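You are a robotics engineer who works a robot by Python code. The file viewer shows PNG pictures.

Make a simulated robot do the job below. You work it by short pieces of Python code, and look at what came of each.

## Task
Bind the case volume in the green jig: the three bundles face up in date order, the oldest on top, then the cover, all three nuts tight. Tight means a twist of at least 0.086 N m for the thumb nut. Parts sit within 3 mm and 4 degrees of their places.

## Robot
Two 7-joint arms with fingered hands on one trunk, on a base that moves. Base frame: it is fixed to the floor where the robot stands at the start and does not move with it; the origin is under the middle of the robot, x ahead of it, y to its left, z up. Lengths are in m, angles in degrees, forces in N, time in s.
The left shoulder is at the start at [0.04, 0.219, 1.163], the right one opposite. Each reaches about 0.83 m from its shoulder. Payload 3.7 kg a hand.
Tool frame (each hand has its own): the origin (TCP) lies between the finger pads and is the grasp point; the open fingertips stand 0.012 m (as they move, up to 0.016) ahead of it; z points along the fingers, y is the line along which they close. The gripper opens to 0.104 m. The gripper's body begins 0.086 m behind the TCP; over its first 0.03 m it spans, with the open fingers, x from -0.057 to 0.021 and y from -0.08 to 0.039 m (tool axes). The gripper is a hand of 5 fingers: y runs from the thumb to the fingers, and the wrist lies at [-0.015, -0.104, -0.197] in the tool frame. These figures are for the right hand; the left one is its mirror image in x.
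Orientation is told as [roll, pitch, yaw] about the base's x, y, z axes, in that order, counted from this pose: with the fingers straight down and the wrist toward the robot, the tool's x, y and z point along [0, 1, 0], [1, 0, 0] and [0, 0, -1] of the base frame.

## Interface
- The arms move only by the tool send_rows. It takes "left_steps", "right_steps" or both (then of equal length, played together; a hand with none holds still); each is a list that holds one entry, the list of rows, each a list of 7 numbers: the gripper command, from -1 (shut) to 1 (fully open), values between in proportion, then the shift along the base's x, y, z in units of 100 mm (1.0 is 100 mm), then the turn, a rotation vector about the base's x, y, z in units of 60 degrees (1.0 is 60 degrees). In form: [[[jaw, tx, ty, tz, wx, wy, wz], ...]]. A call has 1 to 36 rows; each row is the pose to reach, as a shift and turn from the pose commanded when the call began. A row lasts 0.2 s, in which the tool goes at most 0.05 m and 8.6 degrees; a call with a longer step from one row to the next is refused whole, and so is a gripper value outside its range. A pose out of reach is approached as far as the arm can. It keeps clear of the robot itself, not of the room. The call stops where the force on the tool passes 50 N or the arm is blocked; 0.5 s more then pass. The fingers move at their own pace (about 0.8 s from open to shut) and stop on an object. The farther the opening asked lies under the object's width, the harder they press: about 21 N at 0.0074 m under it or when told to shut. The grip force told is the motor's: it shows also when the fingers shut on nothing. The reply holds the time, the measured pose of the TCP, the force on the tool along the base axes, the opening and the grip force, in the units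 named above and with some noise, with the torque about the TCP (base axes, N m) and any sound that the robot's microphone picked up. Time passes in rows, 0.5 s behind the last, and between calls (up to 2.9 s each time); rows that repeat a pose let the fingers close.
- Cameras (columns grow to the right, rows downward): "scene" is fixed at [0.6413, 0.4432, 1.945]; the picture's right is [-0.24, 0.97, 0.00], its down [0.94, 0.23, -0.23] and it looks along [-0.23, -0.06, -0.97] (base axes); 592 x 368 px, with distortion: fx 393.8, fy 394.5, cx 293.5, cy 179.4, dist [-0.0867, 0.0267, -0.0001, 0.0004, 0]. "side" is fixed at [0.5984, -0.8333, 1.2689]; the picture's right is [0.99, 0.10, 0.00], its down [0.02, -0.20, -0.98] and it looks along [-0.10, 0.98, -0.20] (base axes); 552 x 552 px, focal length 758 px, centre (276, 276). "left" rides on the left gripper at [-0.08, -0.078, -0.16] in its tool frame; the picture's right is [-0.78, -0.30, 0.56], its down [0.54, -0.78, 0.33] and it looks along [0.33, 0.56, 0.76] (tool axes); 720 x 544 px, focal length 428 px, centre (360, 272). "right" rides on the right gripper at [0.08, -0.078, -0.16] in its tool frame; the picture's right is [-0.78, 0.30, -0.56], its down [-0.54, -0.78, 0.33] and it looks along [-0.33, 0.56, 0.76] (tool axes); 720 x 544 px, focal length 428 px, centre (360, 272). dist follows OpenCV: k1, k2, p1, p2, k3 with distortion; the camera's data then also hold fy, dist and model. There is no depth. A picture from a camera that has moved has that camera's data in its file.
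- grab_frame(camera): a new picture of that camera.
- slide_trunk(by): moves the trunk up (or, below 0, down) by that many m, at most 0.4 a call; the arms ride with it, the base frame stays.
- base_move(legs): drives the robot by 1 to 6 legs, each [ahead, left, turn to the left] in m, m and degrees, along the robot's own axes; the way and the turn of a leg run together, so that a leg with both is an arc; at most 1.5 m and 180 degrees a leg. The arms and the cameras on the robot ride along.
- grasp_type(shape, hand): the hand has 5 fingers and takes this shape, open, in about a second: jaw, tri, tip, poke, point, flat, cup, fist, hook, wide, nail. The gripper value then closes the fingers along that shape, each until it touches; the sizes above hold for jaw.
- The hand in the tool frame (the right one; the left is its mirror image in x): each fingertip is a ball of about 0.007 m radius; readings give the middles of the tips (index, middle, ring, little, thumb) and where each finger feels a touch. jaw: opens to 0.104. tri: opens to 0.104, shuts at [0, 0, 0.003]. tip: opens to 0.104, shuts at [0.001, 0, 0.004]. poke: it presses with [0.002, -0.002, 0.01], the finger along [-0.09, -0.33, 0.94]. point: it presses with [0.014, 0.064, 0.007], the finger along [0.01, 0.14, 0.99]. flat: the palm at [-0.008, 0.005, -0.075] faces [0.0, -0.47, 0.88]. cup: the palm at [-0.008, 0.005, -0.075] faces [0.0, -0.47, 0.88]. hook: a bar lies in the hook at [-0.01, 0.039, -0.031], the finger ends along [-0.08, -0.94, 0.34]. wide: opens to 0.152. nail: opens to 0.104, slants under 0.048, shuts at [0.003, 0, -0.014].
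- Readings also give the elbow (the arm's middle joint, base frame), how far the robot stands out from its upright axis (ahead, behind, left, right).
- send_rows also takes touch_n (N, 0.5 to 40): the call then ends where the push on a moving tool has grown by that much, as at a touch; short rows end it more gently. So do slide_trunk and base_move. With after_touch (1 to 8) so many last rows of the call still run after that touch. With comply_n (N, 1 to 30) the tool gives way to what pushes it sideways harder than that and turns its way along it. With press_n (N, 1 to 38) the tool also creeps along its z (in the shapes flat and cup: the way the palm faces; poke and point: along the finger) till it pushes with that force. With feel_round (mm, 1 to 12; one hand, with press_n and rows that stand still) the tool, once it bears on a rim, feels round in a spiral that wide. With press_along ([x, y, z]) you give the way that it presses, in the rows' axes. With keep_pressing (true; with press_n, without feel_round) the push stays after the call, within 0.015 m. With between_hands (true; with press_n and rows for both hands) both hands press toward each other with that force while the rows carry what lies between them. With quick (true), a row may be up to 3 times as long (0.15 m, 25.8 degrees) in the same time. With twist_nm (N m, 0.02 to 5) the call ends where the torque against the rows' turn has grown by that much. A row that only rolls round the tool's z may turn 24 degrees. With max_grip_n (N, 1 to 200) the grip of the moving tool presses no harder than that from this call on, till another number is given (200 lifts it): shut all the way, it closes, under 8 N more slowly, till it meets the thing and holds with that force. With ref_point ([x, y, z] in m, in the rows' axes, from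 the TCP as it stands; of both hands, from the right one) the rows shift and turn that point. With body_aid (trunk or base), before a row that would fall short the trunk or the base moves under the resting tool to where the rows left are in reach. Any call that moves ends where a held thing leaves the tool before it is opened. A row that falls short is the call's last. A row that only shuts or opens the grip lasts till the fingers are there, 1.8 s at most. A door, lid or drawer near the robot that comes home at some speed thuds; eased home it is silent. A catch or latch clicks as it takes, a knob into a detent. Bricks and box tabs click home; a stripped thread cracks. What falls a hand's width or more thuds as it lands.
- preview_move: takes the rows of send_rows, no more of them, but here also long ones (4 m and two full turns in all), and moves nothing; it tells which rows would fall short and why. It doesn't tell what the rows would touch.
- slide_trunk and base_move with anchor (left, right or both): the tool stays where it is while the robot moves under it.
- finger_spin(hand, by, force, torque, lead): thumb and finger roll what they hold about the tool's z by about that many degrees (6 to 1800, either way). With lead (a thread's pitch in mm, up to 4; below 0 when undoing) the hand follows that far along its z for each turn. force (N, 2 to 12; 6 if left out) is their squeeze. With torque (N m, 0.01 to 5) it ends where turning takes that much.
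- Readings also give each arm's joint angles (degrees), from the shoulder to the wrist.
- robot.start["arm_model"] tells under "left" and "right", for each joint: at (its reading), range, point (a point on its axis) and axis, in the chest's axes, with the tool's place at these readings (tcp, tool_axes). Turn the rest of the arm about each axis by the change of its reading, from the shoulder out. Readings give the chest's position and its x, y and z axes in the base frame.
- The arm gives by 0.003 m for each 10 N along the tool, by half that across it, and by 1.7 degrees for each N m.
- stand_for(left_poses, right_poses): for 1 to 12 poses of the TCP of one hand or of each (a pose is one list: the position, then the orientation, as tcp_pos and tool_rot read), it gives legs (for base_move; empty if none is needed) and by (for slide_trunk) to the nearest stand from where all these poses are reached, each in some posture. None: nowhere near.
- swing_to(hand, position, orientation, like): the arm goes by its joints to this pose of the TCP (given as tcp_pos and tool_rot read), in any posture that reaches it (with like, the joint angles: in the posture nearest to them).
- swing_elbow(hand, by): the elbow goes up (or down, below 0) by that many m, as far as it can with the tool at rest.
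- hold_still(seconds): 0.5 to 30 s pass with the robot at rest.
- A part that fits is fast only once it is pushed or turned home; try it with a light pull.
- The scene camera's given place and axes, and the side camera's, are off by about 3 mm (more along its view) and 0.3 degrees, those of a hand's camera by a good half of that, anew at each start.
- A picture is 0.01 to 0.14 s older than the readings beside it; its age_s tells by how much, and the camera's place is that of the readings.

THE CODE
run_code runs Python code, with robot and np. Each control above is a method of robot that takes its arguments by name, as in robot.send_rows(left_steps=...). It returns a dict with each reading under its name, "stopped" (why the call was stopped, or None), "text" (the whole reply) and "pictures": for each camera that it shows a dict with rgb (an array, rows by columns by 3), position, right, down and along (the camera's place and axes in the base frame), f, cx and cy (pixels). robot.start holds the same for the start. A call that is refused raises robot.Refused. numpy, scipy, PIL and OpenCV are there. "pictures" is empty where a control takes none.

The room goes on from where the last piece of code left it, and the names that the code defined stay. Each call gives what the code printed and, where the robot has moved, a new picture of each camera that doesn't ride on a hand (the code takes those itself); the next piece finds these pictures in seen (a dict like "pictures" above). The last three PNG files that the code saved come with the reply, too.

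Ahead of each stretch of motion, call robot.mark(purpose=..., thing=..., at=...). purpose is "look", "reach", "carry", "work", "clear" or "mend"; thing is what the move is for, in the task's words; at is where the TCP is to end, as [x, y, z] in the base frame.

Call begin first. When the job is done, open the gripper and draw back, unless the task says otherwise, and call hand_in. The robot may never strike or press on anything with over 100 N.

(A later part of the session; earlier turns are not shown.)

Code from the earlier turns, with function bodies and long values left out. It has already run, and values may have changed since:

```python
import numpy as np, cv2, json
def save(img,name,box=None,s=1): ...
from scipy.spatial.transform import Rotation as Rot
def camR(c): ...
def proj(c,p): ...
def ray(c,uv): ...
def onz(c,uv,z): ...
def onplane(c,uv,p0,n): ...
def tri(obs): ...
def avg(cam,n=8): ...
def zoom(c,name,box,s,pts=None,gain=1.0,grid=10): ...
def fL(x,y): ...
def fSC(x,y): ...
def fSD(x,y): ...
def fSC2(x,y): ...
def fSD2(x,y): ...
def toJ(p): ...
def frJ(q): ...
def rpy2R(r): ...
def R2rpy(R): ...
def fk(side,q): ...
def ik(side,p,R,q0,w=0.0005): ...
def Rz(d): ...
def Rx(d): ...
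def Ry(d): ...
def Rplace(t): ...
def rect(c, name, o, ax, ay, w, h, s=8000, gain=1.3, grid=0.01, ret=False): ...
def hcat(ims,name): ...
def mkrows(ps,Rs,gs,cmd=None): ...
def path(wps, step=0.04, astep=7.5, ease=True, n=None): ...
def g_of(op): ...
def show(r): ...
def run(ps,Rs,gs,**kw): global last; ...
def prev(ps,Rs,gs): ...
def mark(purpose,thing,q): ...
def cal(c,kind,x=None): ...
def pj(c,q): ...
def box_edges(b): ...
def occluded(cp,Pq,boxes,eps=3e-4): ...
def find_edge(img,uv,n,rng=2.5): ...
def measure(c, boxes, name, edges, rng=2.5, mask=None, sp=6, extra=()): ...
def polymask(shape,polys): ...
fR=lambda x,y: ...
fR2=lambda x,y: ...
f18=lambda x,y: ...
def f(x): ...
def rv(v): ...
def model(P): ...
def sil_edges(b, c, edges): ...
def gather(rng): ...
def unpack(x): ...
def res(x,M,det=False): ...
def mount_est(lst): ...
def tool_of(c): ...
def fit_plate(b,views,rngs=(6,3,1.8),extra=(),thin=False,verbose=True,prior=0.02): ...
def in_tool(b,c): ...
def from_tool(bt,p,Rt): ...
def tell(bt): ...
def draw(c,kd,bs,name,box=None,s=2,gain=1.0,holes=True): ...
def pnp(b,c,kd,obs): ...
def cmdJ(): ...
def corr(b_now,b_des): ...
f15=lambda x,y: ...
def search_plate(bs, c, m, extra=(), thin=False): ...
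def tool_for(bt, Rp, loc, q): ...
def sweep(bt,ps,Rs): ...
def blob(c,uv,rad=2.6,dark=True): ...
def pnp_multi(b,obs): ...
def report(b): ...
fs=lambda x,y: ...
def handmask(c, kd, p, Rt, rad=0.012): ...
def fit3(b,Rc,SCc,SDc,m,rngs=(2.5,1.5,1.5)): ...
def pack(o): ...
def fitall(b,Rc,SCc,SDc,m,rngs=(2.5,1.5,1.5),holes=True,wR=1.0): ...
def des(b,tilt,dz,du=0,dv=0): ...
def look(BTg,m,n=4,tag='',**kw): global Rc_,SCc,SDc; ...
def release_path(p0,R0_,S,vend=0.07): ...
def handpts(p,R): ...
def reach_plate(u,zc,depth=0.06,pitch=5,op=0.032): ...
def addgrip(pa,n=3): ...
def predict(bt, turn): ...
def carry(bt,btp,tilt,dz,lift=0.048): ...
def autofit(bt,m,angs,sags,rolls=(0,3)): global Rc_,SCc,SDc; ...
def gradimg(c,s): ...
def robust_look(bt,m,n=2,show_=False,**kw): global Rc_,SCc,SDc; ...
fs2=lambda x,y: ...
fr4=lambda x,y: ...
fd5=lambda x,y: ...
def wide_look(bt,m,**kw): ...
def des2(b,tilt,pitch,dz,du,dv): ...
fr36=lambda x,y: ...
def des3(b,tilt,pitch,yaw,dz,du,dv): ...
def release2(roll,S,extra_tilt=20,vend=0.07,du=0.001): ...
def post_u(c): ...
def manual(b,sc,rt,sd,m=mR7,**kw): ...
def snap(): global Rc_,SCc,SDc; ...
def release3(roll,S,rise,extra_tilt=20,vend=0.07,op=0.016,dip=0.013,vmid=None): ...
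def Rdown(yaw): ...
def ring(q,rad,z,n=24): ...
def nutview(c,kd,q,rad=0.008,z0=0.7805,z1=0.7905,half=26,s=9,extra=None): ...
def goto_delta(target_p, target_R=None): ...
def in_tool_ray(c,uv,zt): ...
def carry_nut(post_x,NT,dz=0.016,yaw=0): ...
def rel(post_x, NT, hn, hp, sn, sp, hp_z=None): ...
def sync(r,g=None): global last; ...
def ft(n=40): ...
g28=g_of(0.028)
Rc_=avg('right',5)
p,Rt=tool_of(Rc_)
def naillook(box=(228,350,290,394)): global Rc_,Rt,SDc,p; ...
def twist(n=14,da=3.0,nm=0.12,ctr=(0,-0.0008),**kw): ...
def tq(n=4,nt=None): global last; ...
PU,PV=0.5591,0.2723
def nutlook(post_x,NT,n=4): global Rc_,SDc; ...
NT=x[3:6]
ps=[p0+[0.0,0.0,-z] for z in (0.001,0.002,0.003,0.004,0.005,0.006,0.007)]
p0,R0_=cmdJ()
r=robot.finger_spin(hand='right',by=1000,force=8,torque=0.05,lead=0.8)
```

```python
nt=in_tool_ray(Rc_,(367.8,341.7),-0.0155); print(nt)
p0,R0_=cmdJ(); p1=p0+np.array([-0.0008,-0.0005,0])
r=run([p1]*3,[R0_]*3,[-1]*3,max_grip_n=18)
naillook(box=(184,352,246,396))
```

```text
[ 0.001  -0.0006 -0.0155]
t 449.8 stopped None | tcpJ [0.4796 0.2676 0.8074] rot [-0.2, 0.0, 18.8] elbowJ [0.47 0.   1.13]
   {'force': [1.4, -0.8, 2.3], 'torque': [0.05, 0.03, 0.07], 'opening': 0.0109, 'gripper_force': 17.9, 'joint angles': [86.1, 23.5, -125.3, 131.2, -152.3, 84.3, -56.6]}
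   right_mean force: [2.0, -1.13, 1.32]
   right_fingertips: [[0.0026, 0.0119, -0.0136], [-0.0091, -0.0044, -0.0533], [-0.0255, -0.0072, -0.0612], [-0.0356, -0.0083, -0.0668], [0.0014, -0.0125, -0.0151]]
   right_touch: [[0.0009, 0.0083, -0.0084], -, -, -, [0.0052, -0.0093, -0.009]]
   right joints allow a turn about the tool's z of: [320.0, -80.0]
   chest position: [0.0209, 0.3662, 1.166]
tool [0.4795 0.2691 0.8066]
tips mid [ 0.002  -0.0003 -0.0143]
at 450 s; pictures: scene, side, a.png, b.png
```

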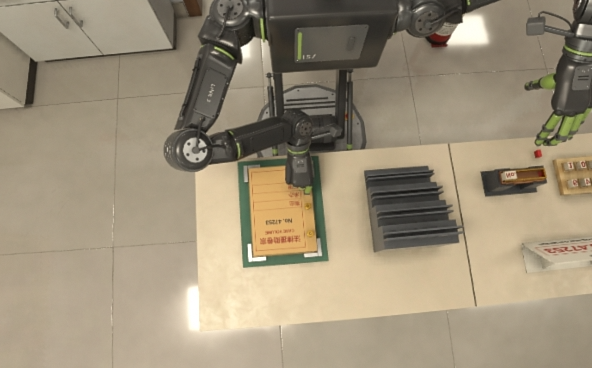

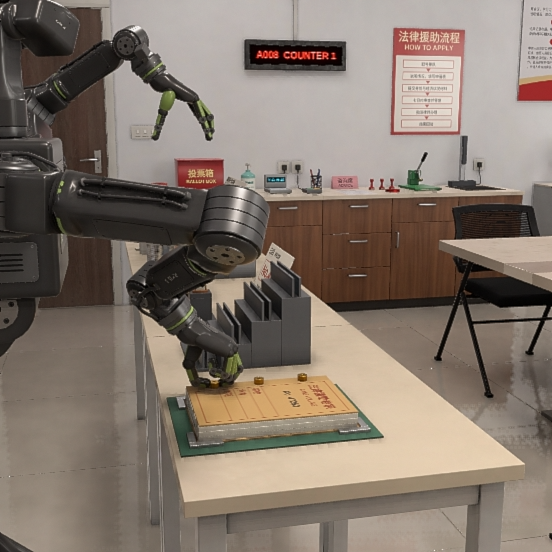

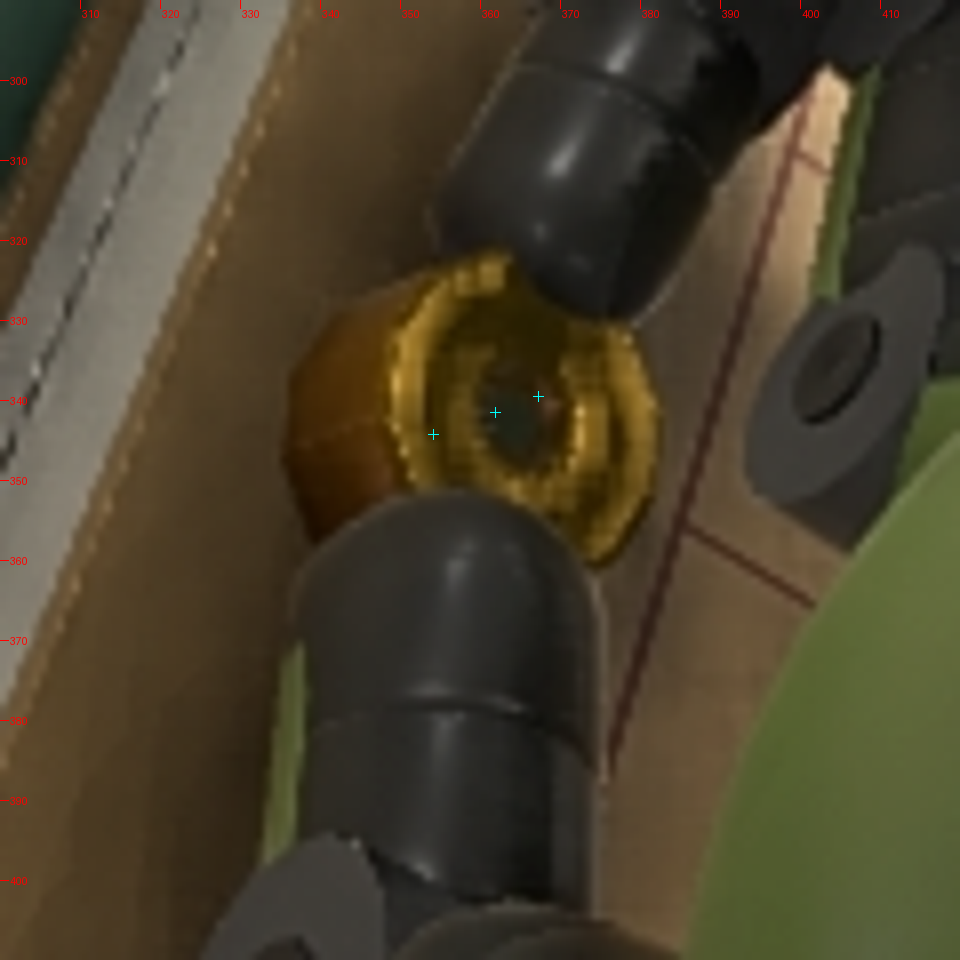

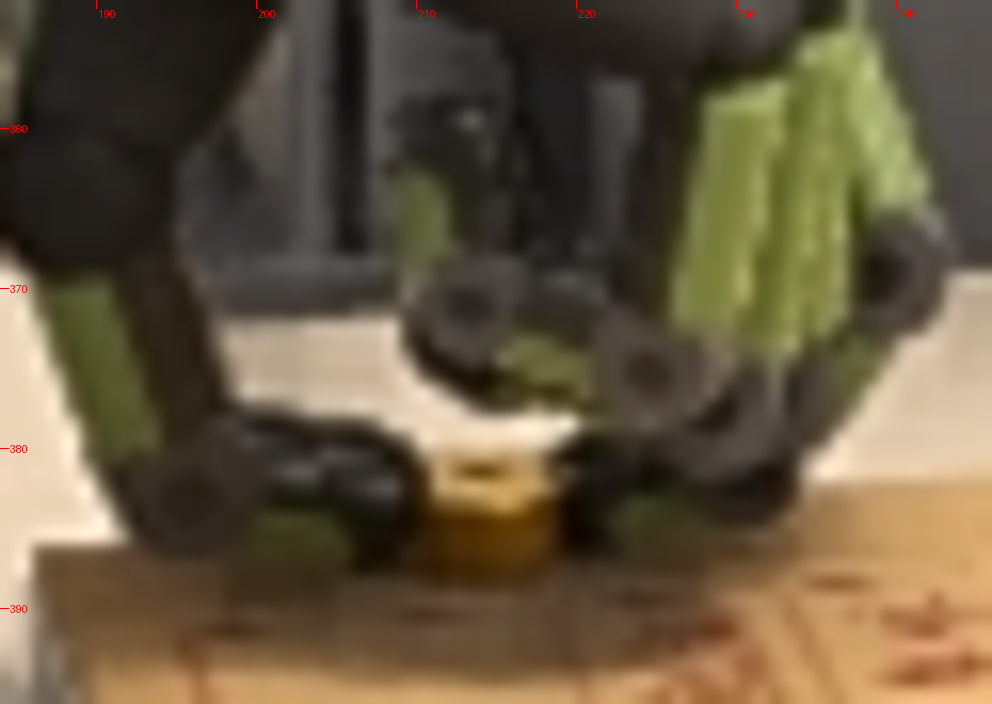

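```python
before=Rc_
nt=in_tool_ray(Rc_,(365.3,341.5),-0.0165); print(nt)
p0,R0_=cmdJ(); ctr=np.array([nt[0],nt[1],0]); c=p0+R0_@ctr; n=24
Rs=[Rot.from_euler('z',-3*(i+1),degrees=True).as_matrix()@R0_ for i in range(n)]
ps=[c-R@ctr+[0,0,0.0005] for i,R in enumerate(Rs)]
prev(ps,Rs,[-1]*n)
r=run(ps,Rs,[-1]*n,twist_nm=0.08)
naillook(box=(184,352,246,396))
```

```text
[ 0.0027 -0.0016 -0.0165]
every row is in reach
right fingertips at the last pose, as now bent (base frame): [[0.375, 0.398, 0.821], [0.356, 0.403, 0.86], [0.341, 0.396, 0.868], [0.332, 0.391, 0.874], [0.359, 0.417, 0.822]]
t 454.7 stopped stopped in row 13 (right hand): the torque grew by the amount asked; the commanded pose is now the measured one | tcpJ [0.4766 0.2669 0.8079] rot [-0.5, 0.0, -17.5] elbowJ [0.48 0.06 1.11]
   {'force': [-0.6, -3.0, 0.9], 'torque': [0.01, 0.02, 0.13], 'opening': 0.0101, 'gripper_force': 18.3, 'joint angles': [81.6, 13.7, -117.8, 122.6, -131.4, 102.9, -28.3]}
   right_fingertips: [[0.0026, 0.0119, -0.0136], [-0.0088, -0.0021, -0.0585], [-0.0255, -0.0042, -0.0659], [-0.0358, -0.0064, -0.0697], [0.0008, -0.0144, -0.0156]]
   right_touch: [[0.0016, 0.0056, -0.0077], -, -, -, [0.0033, -0.0096, -0.0087]]
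   right joints allow a turn about the tool's z of: [250.0, -110.0]
   chest position: [0.0214, 0.3678, 1.1676]
   stopped in row 13 (right hand): the torque grew by the amount asked; the commanded pose is now the measured one
tool [0.476  0.2644 0.8081]
tips mid [ 0.0017 -0.0012 -0.0146]
at 455 s; pictures: scene, side, a.png, b.png
```

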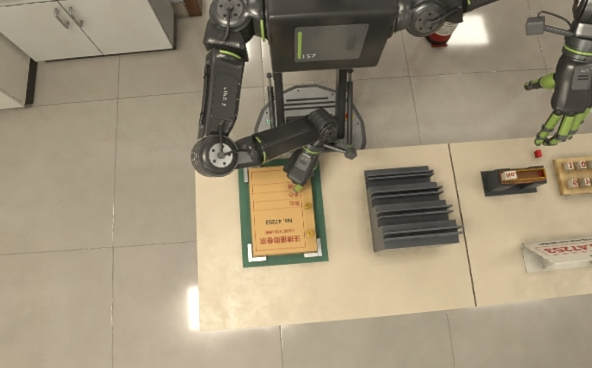

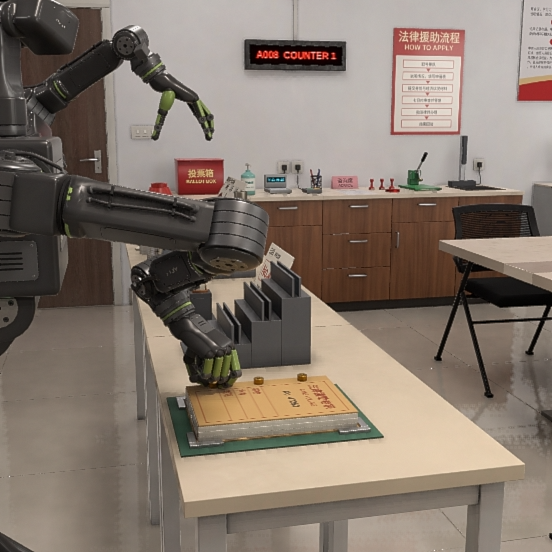

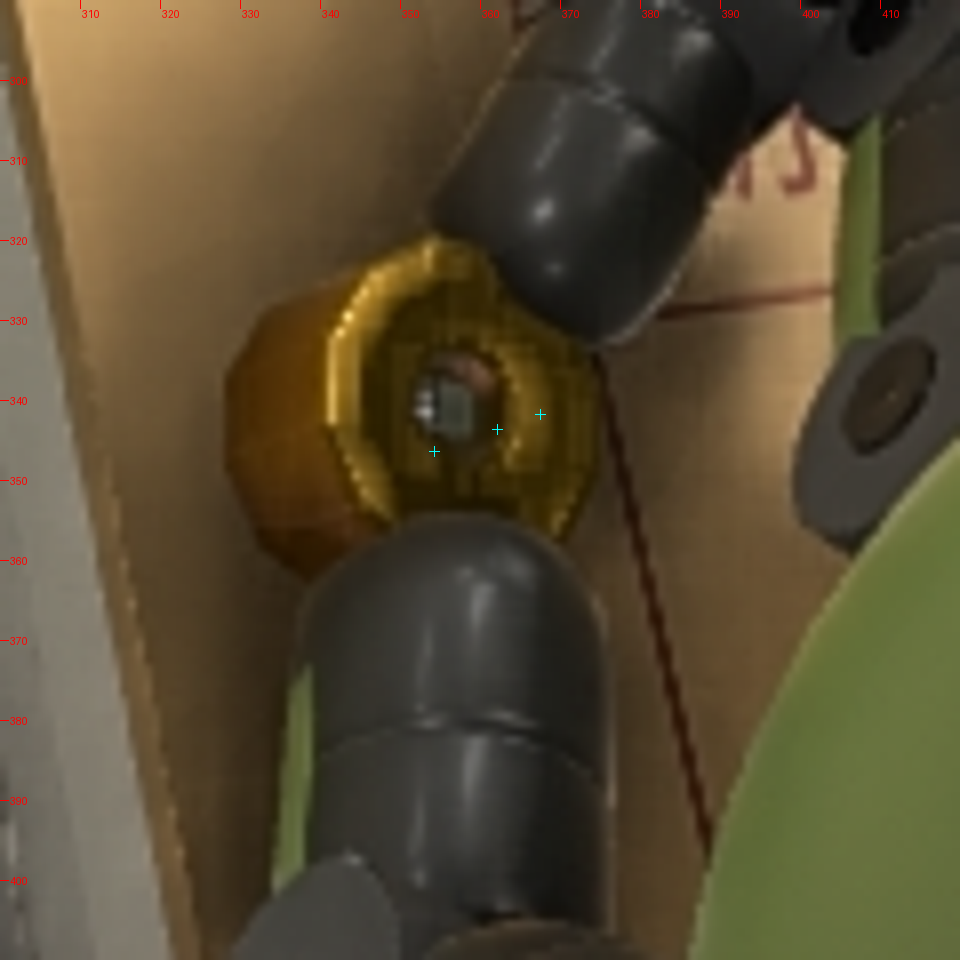

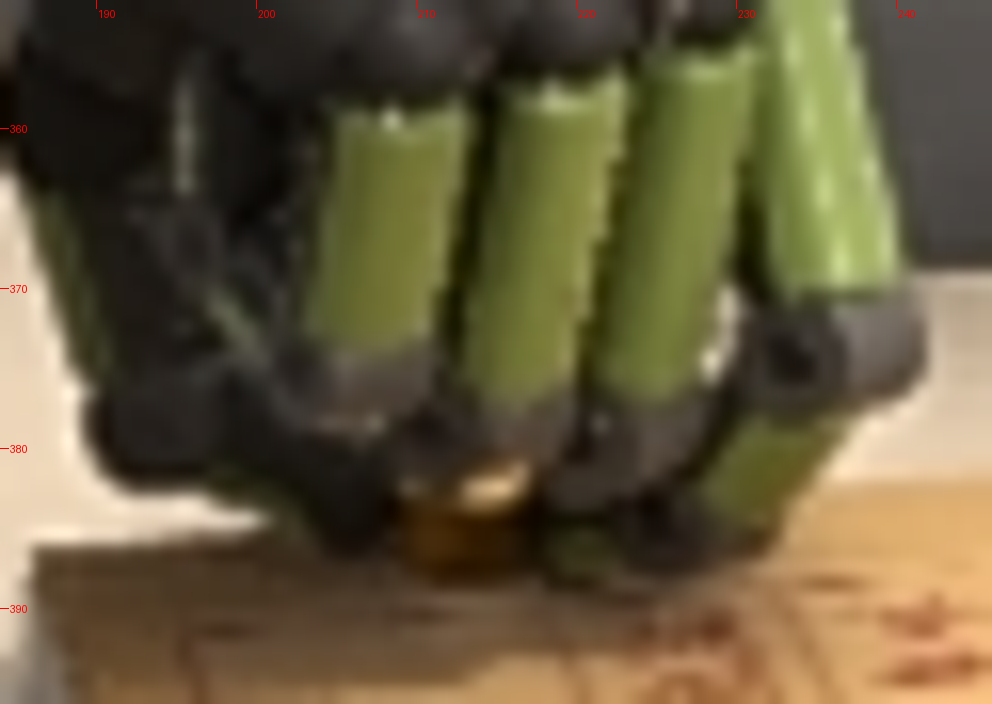

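```python
nt=in_tool_ray(Rc_,(357.8,340.0),-0.0155); print(nt)
tq(3,nt)
```

```text
[ 0.0057 -0.0023 -0.0155]
torque z [0.11 0.15 0.15] mean [ 0.04   -0.03    0.1367] force [-1.26   -2.75    0.1867] grip 18.0 0.0093 [[0.0032, 0.0073, -0.0064], None, None, None, [0.0034, -0.0098, -0.0077]]
about the nut axis 0.12745113905252553
at 456 s; pictures: scene, side
```

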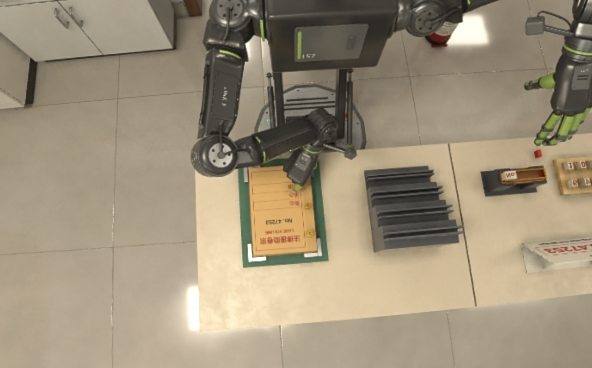

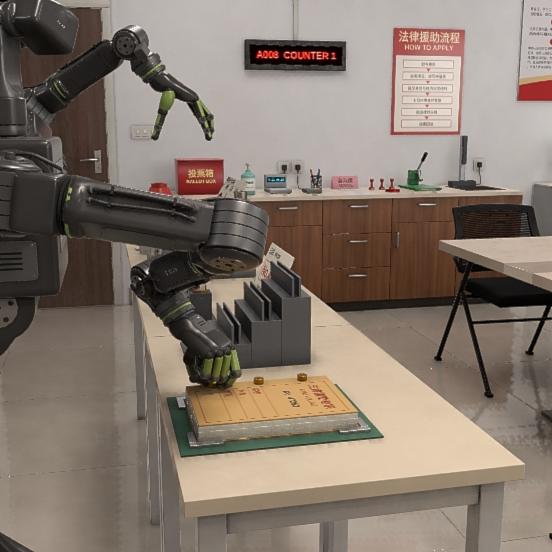

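```python
p0,R0_=cmdJ()
mark('clear','third nut',p0+[0,0,0.025])
r=run([p0+[0,0,0.0005],p0+[0,0,0.001]],[R0_]*2,[g28]*2)
S_=avg('scene',8); SDc=avg('side',8)
zoom(S_,'a.png',(298,222,322,246),24,pts=pj(cal(S_,'scene'),[[PU+0.08,PV,0.823]]),gain=1.0,grid=2)
zoom(SDc,'b.png',(292,368,314,386),24,pts=pj(cal(SDc,'side'),[[PU+0.08,PV,0.823]]),gain=1.0,grid=2)
print(pj(cal(S_,'scene'),[[PU+0.08,PV,0.823]]),pj(cal(SDc,'side'),[[PU+0.08,PV,0.823]]))
hov=np.array([PU+0.08-0.0005,PV-0.0035,0.8135])
mark('reach','first nut',hov-[0,0,0.006])
pa=path([(p0+[0,0,0.020],R0_,g28),(np.array([0.505,0.268,0.840]),Rdown(-26),g28),(np.array([0.612,0.269,0.842]),Rdown(0),g28),(hov+[0,0,0.016],Rdown(0),g28),(hov,Rdown(0),g28)],step=0.026,astep=7.5)
ps,Rs,gs=pa[0]+[hov]*2,pa[1]+[Rdown(0)]*2,pa[2]+[g28]*2
print(np.array(ps).round(3)); prev(ps,Rs,gs)
```

```text
t 458.1 stopped None | tcpJ [0.4767 0.2664 0.8096] rot [-0.6, 0.0, -17.6] elbowJ [0.48 0.06 1.11]
   {'force': [0.1, -0.2, 0.8], 'torque': [-0.05, -0.02, -0.01], 'opening': 0.028, 'gripper_force': 0.0, 'joint angles': [81.6, 13.6, -117.7, 122.4, -131.1, 103.1, -28.4]}
   right_fingertips: [[0.002, 0.0218, -0.0122], [-0.0087, -0.0043, -0.047], [-0.0262, -0.0073, -0.0564], [-0.0365, -0.0082, -0.0618], [0.0025, -0.022, -0.015]]
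   right joints allow a turn about the tool's z of: [250.0, -110.0]
   chest position: [0.0216, 0.3683, 1.1676]
[[310.4607 233.7795]] [[302.6063 374.853 ]]
[[0.477 0.267 0.822]
 [0.488 0.267 0.837]
 [0.512 0.268 0.84 ]
 [0.536 0.268 0.841]
 [0.56  0.269 0.842]
 [0.585 0.269 0.842]
 [0.609 0.269 0.842]
 [0.632 0.269 0.836]
 [0.639 0.269 0.822]
 [0.639 0.269 0.814]
 [0.639 0.269 0.814]
 [0.639 0.269 0.814]]
every row is in reach
right fingertips at the last pose, as now bent (base frame): [[0.539, 0.466, 0.826], [0.519, 0.448, 0.86], [0.522, 0.432, 0.869], [0.524, 0.42, 0.875], [0.499, 0.453, 0.828]]
at 458 s; pictures: scene, side, a.png, b.png
```

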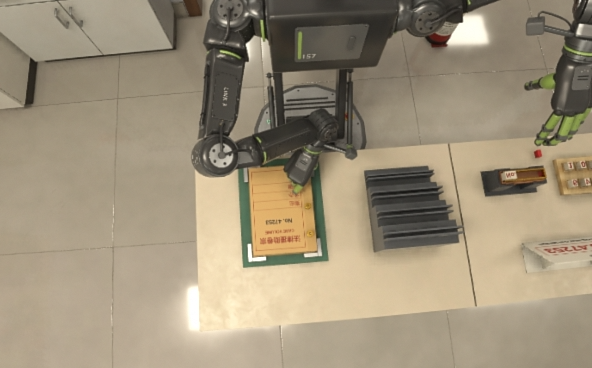

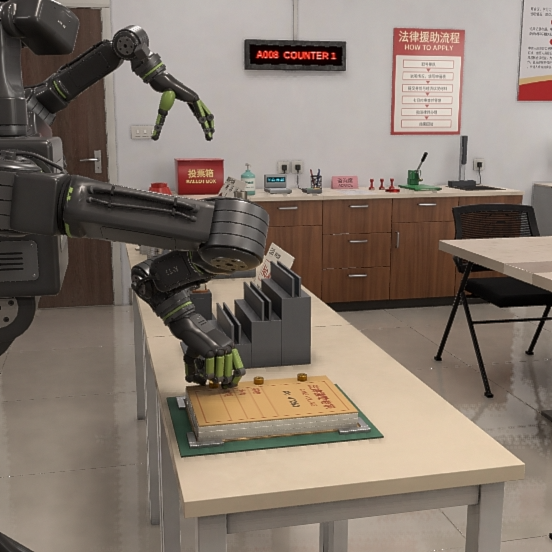

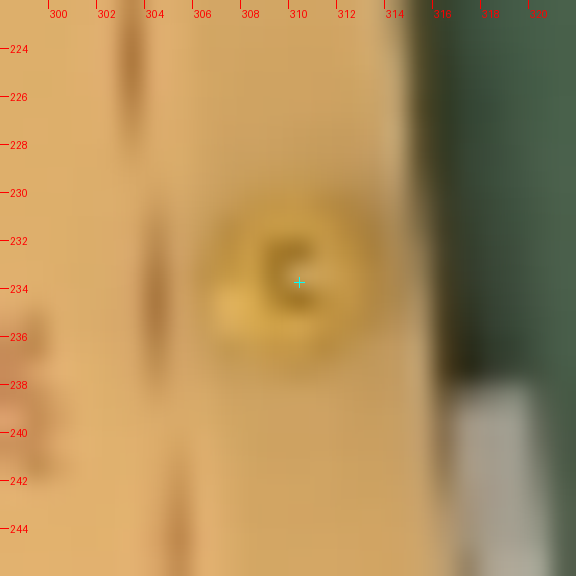

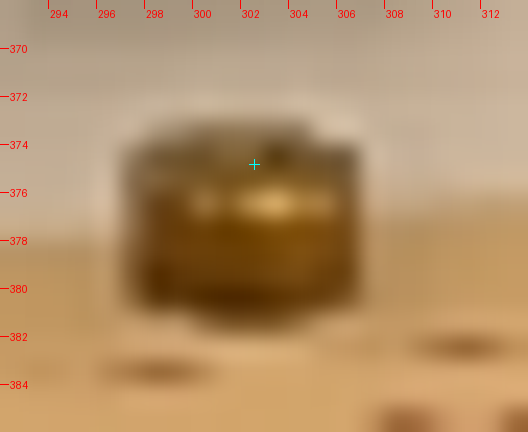

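```python
r=run(ps,Rs,gs)
naillook(box=(272,348,334,392))
```

```text
t 460.7 stopped None | tcpJ [0.6397 0.2695 0.8153] rot [0.0, 0.3, 18.4] elbowJ [0.47 0.01 1.17]
   {'force': [-0.2, 0.4, -0.2], 'torque': [0.04, -0.02, -0.02], 'opening': 0.028, 'gripper_force': 0.1, 'joint angles': [92.6, 22.4, -123.2, 102.1, -138.2, 59.1, -76.6]}
   right_mean force: [0.18, -0.06, 0.23]
   right_fingertips: [[0.002, 0.0218, -0.0122], [-0.0087, -0.0043, -0.047], [-0.0262, -0.0073, -0.0564], [-0.0365, -0.0082, -0.0618], [0.0025, -0.022, -0.015]]
   right joints allow a turn about the tool's z of: [150.0, -50.0]
   chest position: [0.0222, 0.3668, 1.1674]
tool [0.6402 0.2677 0.8146]
tips mid [ 0.0023 -0.0001 -0.0136]
at 461 s; pictures: scene, side, a.png, b.png
```

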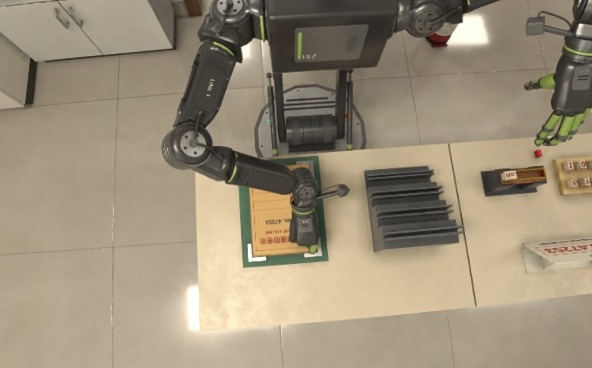

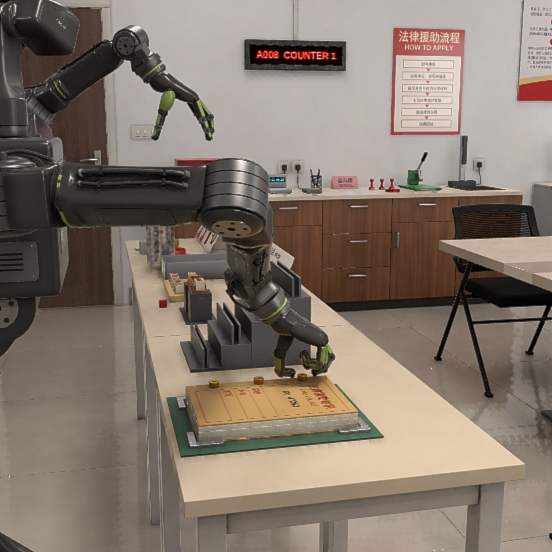

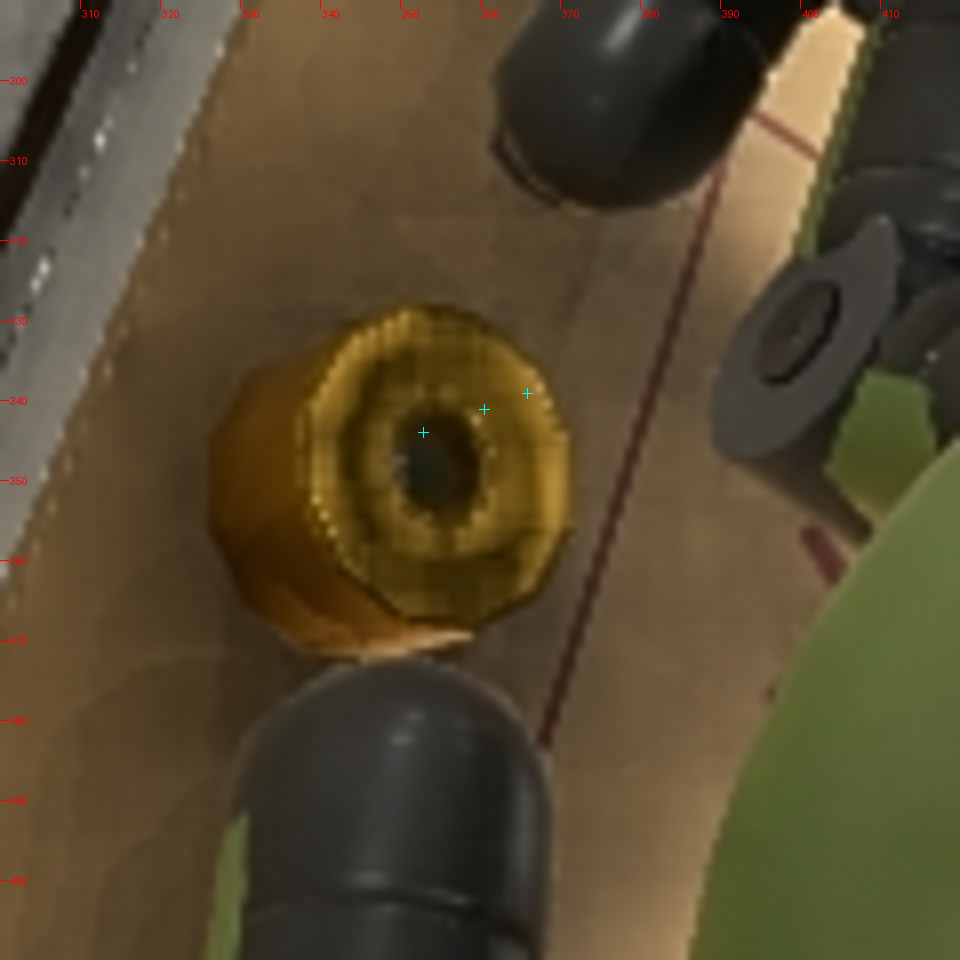

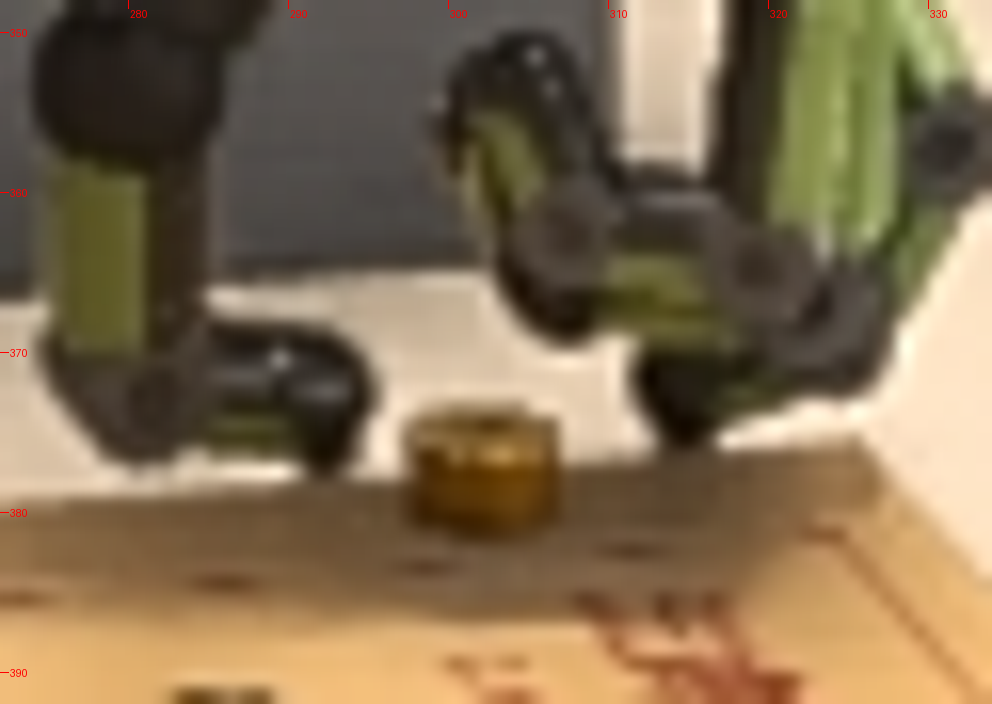

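```python
nt=in_tool_ray(Rc_,(354.6,348.0),-0.0098); print(nt)
d=Rt@np.array([nt[0]-0.002,nt[1]+0.0003,0]); d[2]=0; print(d)
p0,R0_=cmdJ()
ps=[p0+d*f+[0,0,-z] for f,z in ((0.7,0.002),(1,0.004),(1,0.0055),(1,0.0063),(1,0.0063))]
r=run(ps,[R0_]*len(ps),[g28]*len(ps),touch_n=2.0)
naillook(box=(272,348,334,392))
```

```text
[ 0.003  -0.0034 -0.0098]
[-0.0031  0.001   0.    ]
t 461.9 stopped None | tcpJ [0.6364 0.2685 0.8073] rot [-0.1, 0.2, 18.3] elbowJ [0.47 0.01 1.17]
   {'force': [0.5, -1.4, 3.2], 'torque': [0.02, -0.05, -0.05], 'opening': 0.0283, 'gripper_force': 0.1, 'joint angles': [91.6, 22.3, -123.5, 102.4, -139.7, 59.4, -75.4]}
   right_fingertips: [[0.0016, 0.0213, -0.0145], [-0.0087, -0.0043, -0.047], [-0.0262, -0.0073, -0.0564], [-0.0365, -0.0082, -0.0618], [0.0025, -0.022, -0.015]]
   right joints allow a turn about the tool's z of: [180.0, -50.0]
   chest position: [0.0221, 0.3665, 1.1674]
tool [0.6372 0.2683 0.8076]
tips mid [ 0.0021 -0.0003 -0.0147]
at 462 s; pictures: scene, side, a.png, b.png
```

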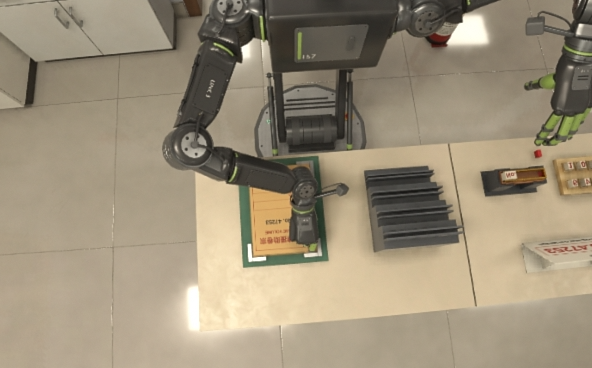

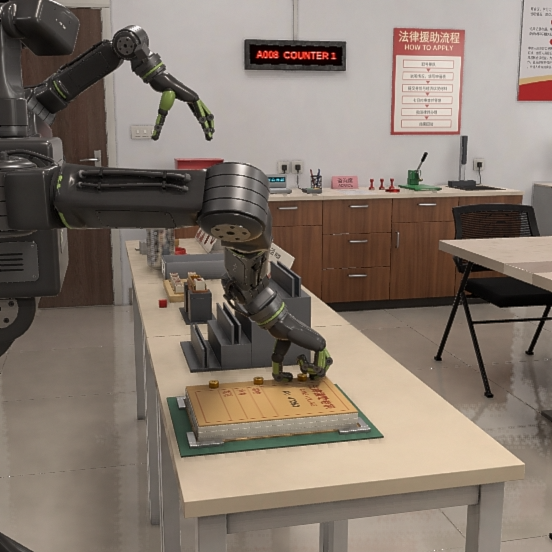

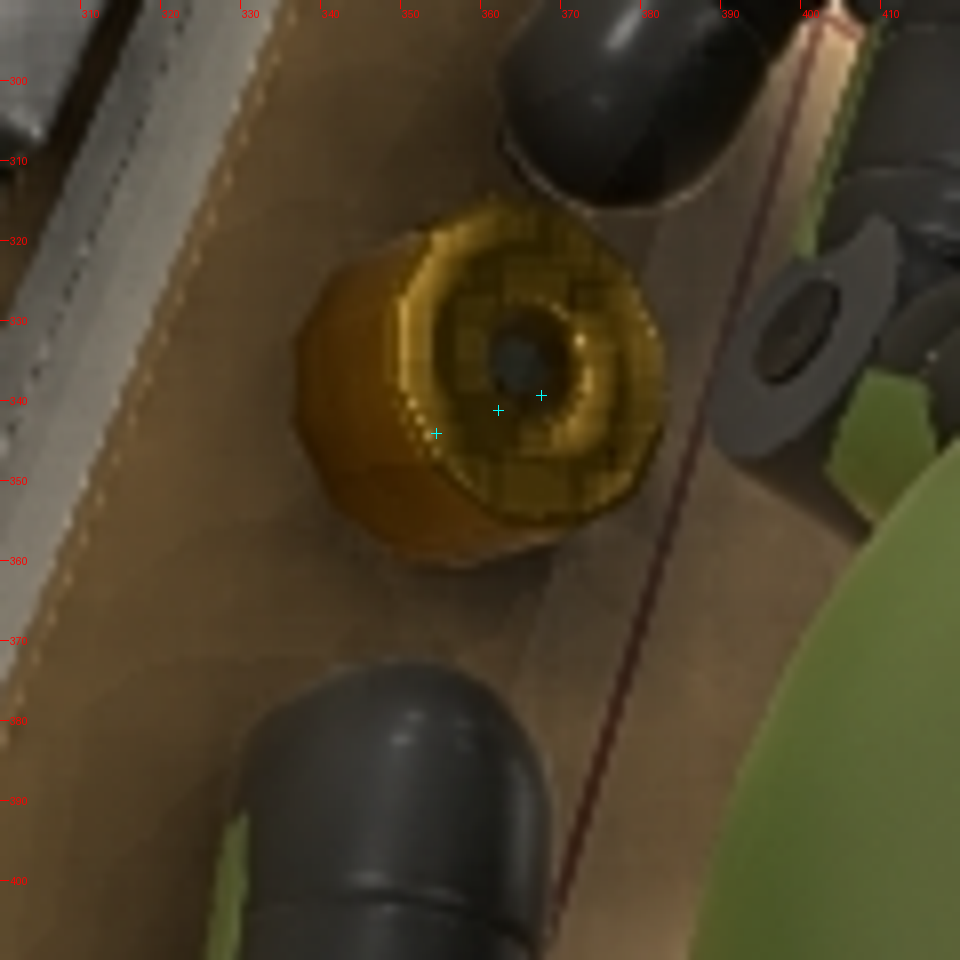

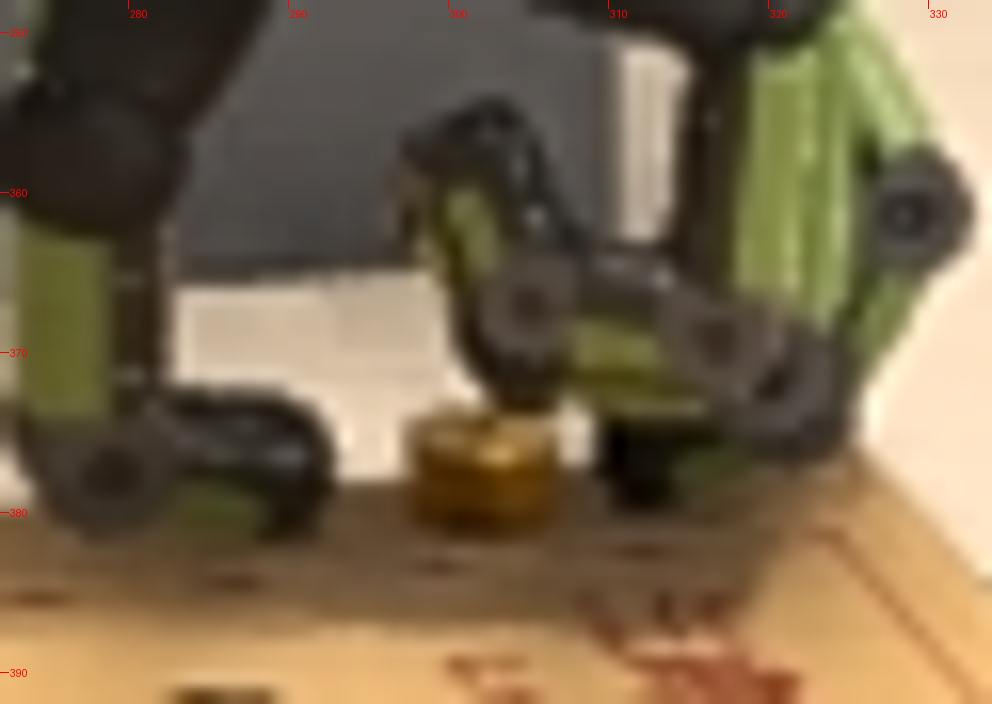

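```python
p0,R0_=cmdJ(); p1=p0+np.array([0.0012,0.0010,0.0009])
mark('work','first nut',p1)
r=run([p1]*4,[R0_]*4,[g28]+[-1]*3,max_grip_n=18)
naillook(box=(272,348,334,392))
```

```text
t 463.8 stopped None | tcpJ [0.6359 0.2689 0.8073] rot [-0.1, 0.2, 18.3] elbowJ [0.47 0.01 1.16]
   {'force': [1.9, -1.5, 1.1], 'torque': [0.03, -0.01, -0.05], 'opening': 0.0128, 'gripper_force': 18.4, 'joint angles': [91.7, 22.2, -123.4, 102.2, -139.4, 59.5, -75.6]}
   right_mean force: [0.55, -0.11, 0.38]
   right_fingertips: [[0.0054, 0.0144, -0.013], [-0.0089, -0.0027, -0.0519], [-0.0254, -0.0066, -0.0604], [-0.0353, -0.0082, -0.0655], [0.0042, -0.0131, -0.0153]]
   right_touch: [[0.0015, 0.0099, -0.0068], -, -, -, [0.0043, -0.0078, -0.0079]]
   right joints allow a turn about the tool's z of: [160.0, -50.0]
   chest position: [0.0224, 0.3664, 1.1674]
tool [0.636  0.2683 0.8086]
tips mid [ 0.0048  0.0006 -0.0141]
at 464 s; pictures: scene, side, a.png, b.png
```

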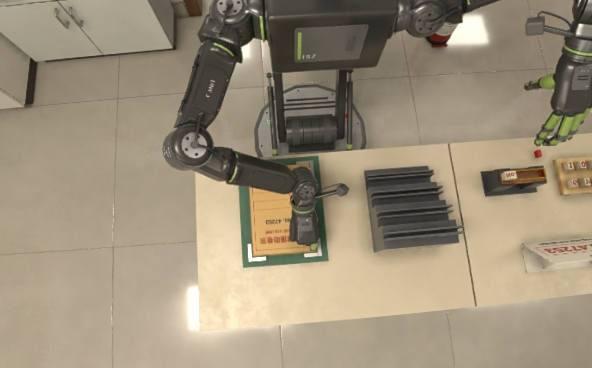

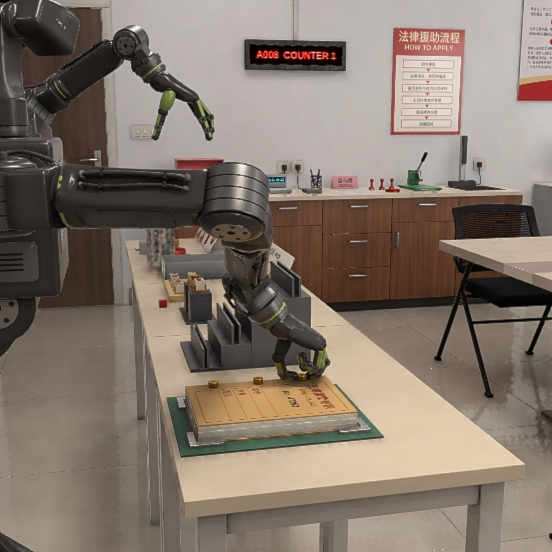

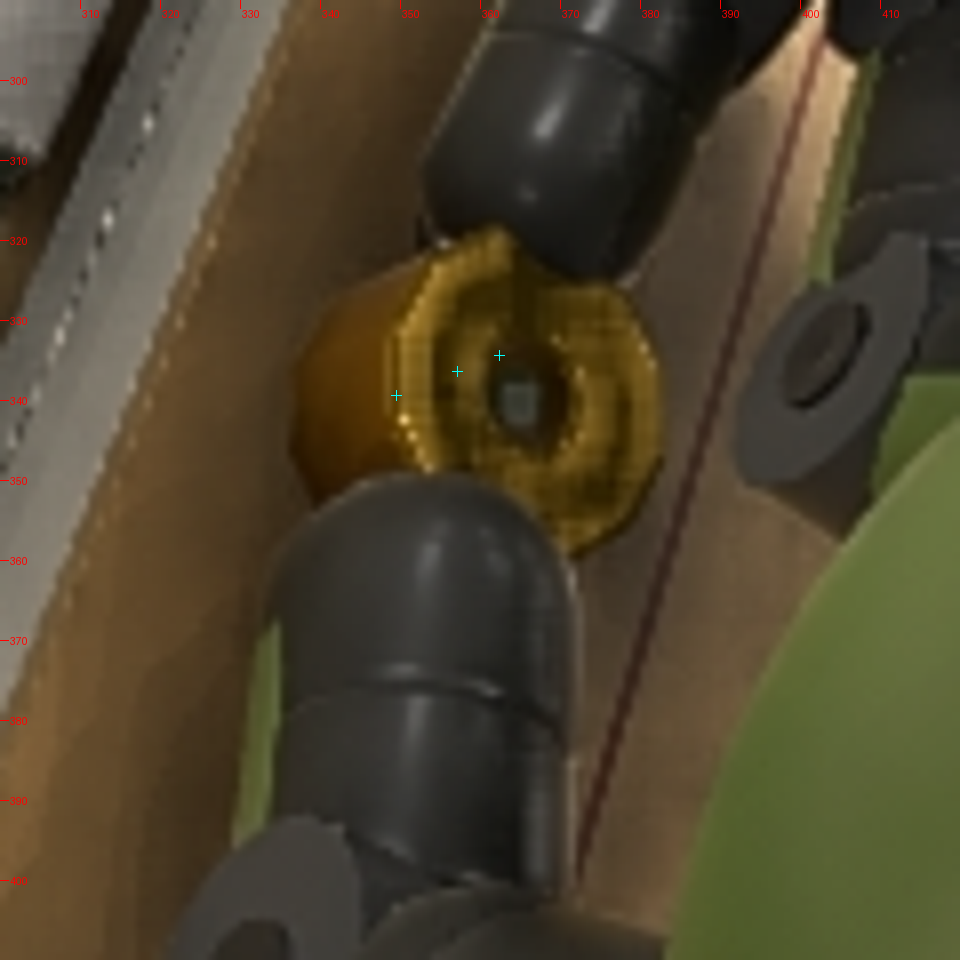

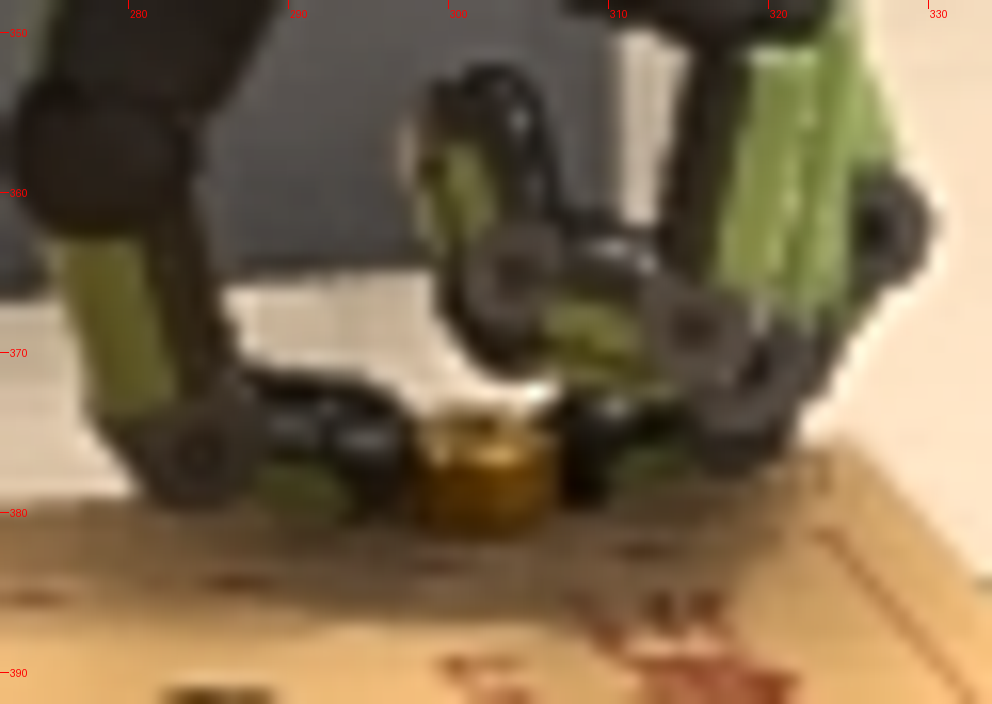

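```python
before=Rc_
nt=in_tool_ray(Rc_,(366.0,339.3),-0.0152); print(nt)
p0,R0_=cmdJ(); ctr=np.array([nt[0],nt[1],0]); c=p0+R0_@ctr; n=20
Rs=[Rot.from_euler('z',-3*(i+1),degrees=True).as_matrix()@R0_ for i in range(n)]
ps=[c-R@ctr for i,R in enumerate(Rs)]
prev(ps,Rs,[-1]*n)
r=run(ps,Rs,[-1]*n,twist_nm=0.16)
naillook(box=(272,348,334,392))
```

```text
[ 0.002   0.0001 -0.0152]
every row is in reach
right fingertips at the last pose, as now bent (base frame): [[0.53, 0.454, 0.821], [0.508, 0.454, 0.86], [0.494, 0.445, 0.868], [0.486, 0.437, 0.873], [0.509, 0.471, 0.823]]
t 469.1 stopped None | tcpJ [0.6348 0.2719 0.8084] rot [-0.1, 0.0, -41.0] elbowJ [0.49 0.09 1.12]
   {'force': [1.3, -1.0, -0.8], 'torque': [0.03, 0.0, 0.1], 'opening': 0.0115, 'gripper_force': 18.0, 'joint angles': [83.5, 7.3, -111.9, 82.5, -118.5, 94.8, -39.6]}
   right_fingertips: [[0.0062, 0.0139, -0.0132], [-0.0089, -0.002, -0.0594], [-0.0252, -0.0039, -0.0648], [-0.0356, -0.0056, -0.0697], [0.0025, -0.013, -0.0156]]
   right_touch: [[0.0026, 0.01, -0.0075], -, -, -, [0.0009, -0.0081, -0.0067]]
   right joints allow a turn about the tool's z of: [120.0, -110.0]
   chest position: [0.0224, 0.3671, 1.1674]
tool [0.6361 0.2707 0.8078]
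tips mid [ 0.0043  0.0004 -0.0144]
at 469 s; pictures: scene, side, a.png, b.png
```

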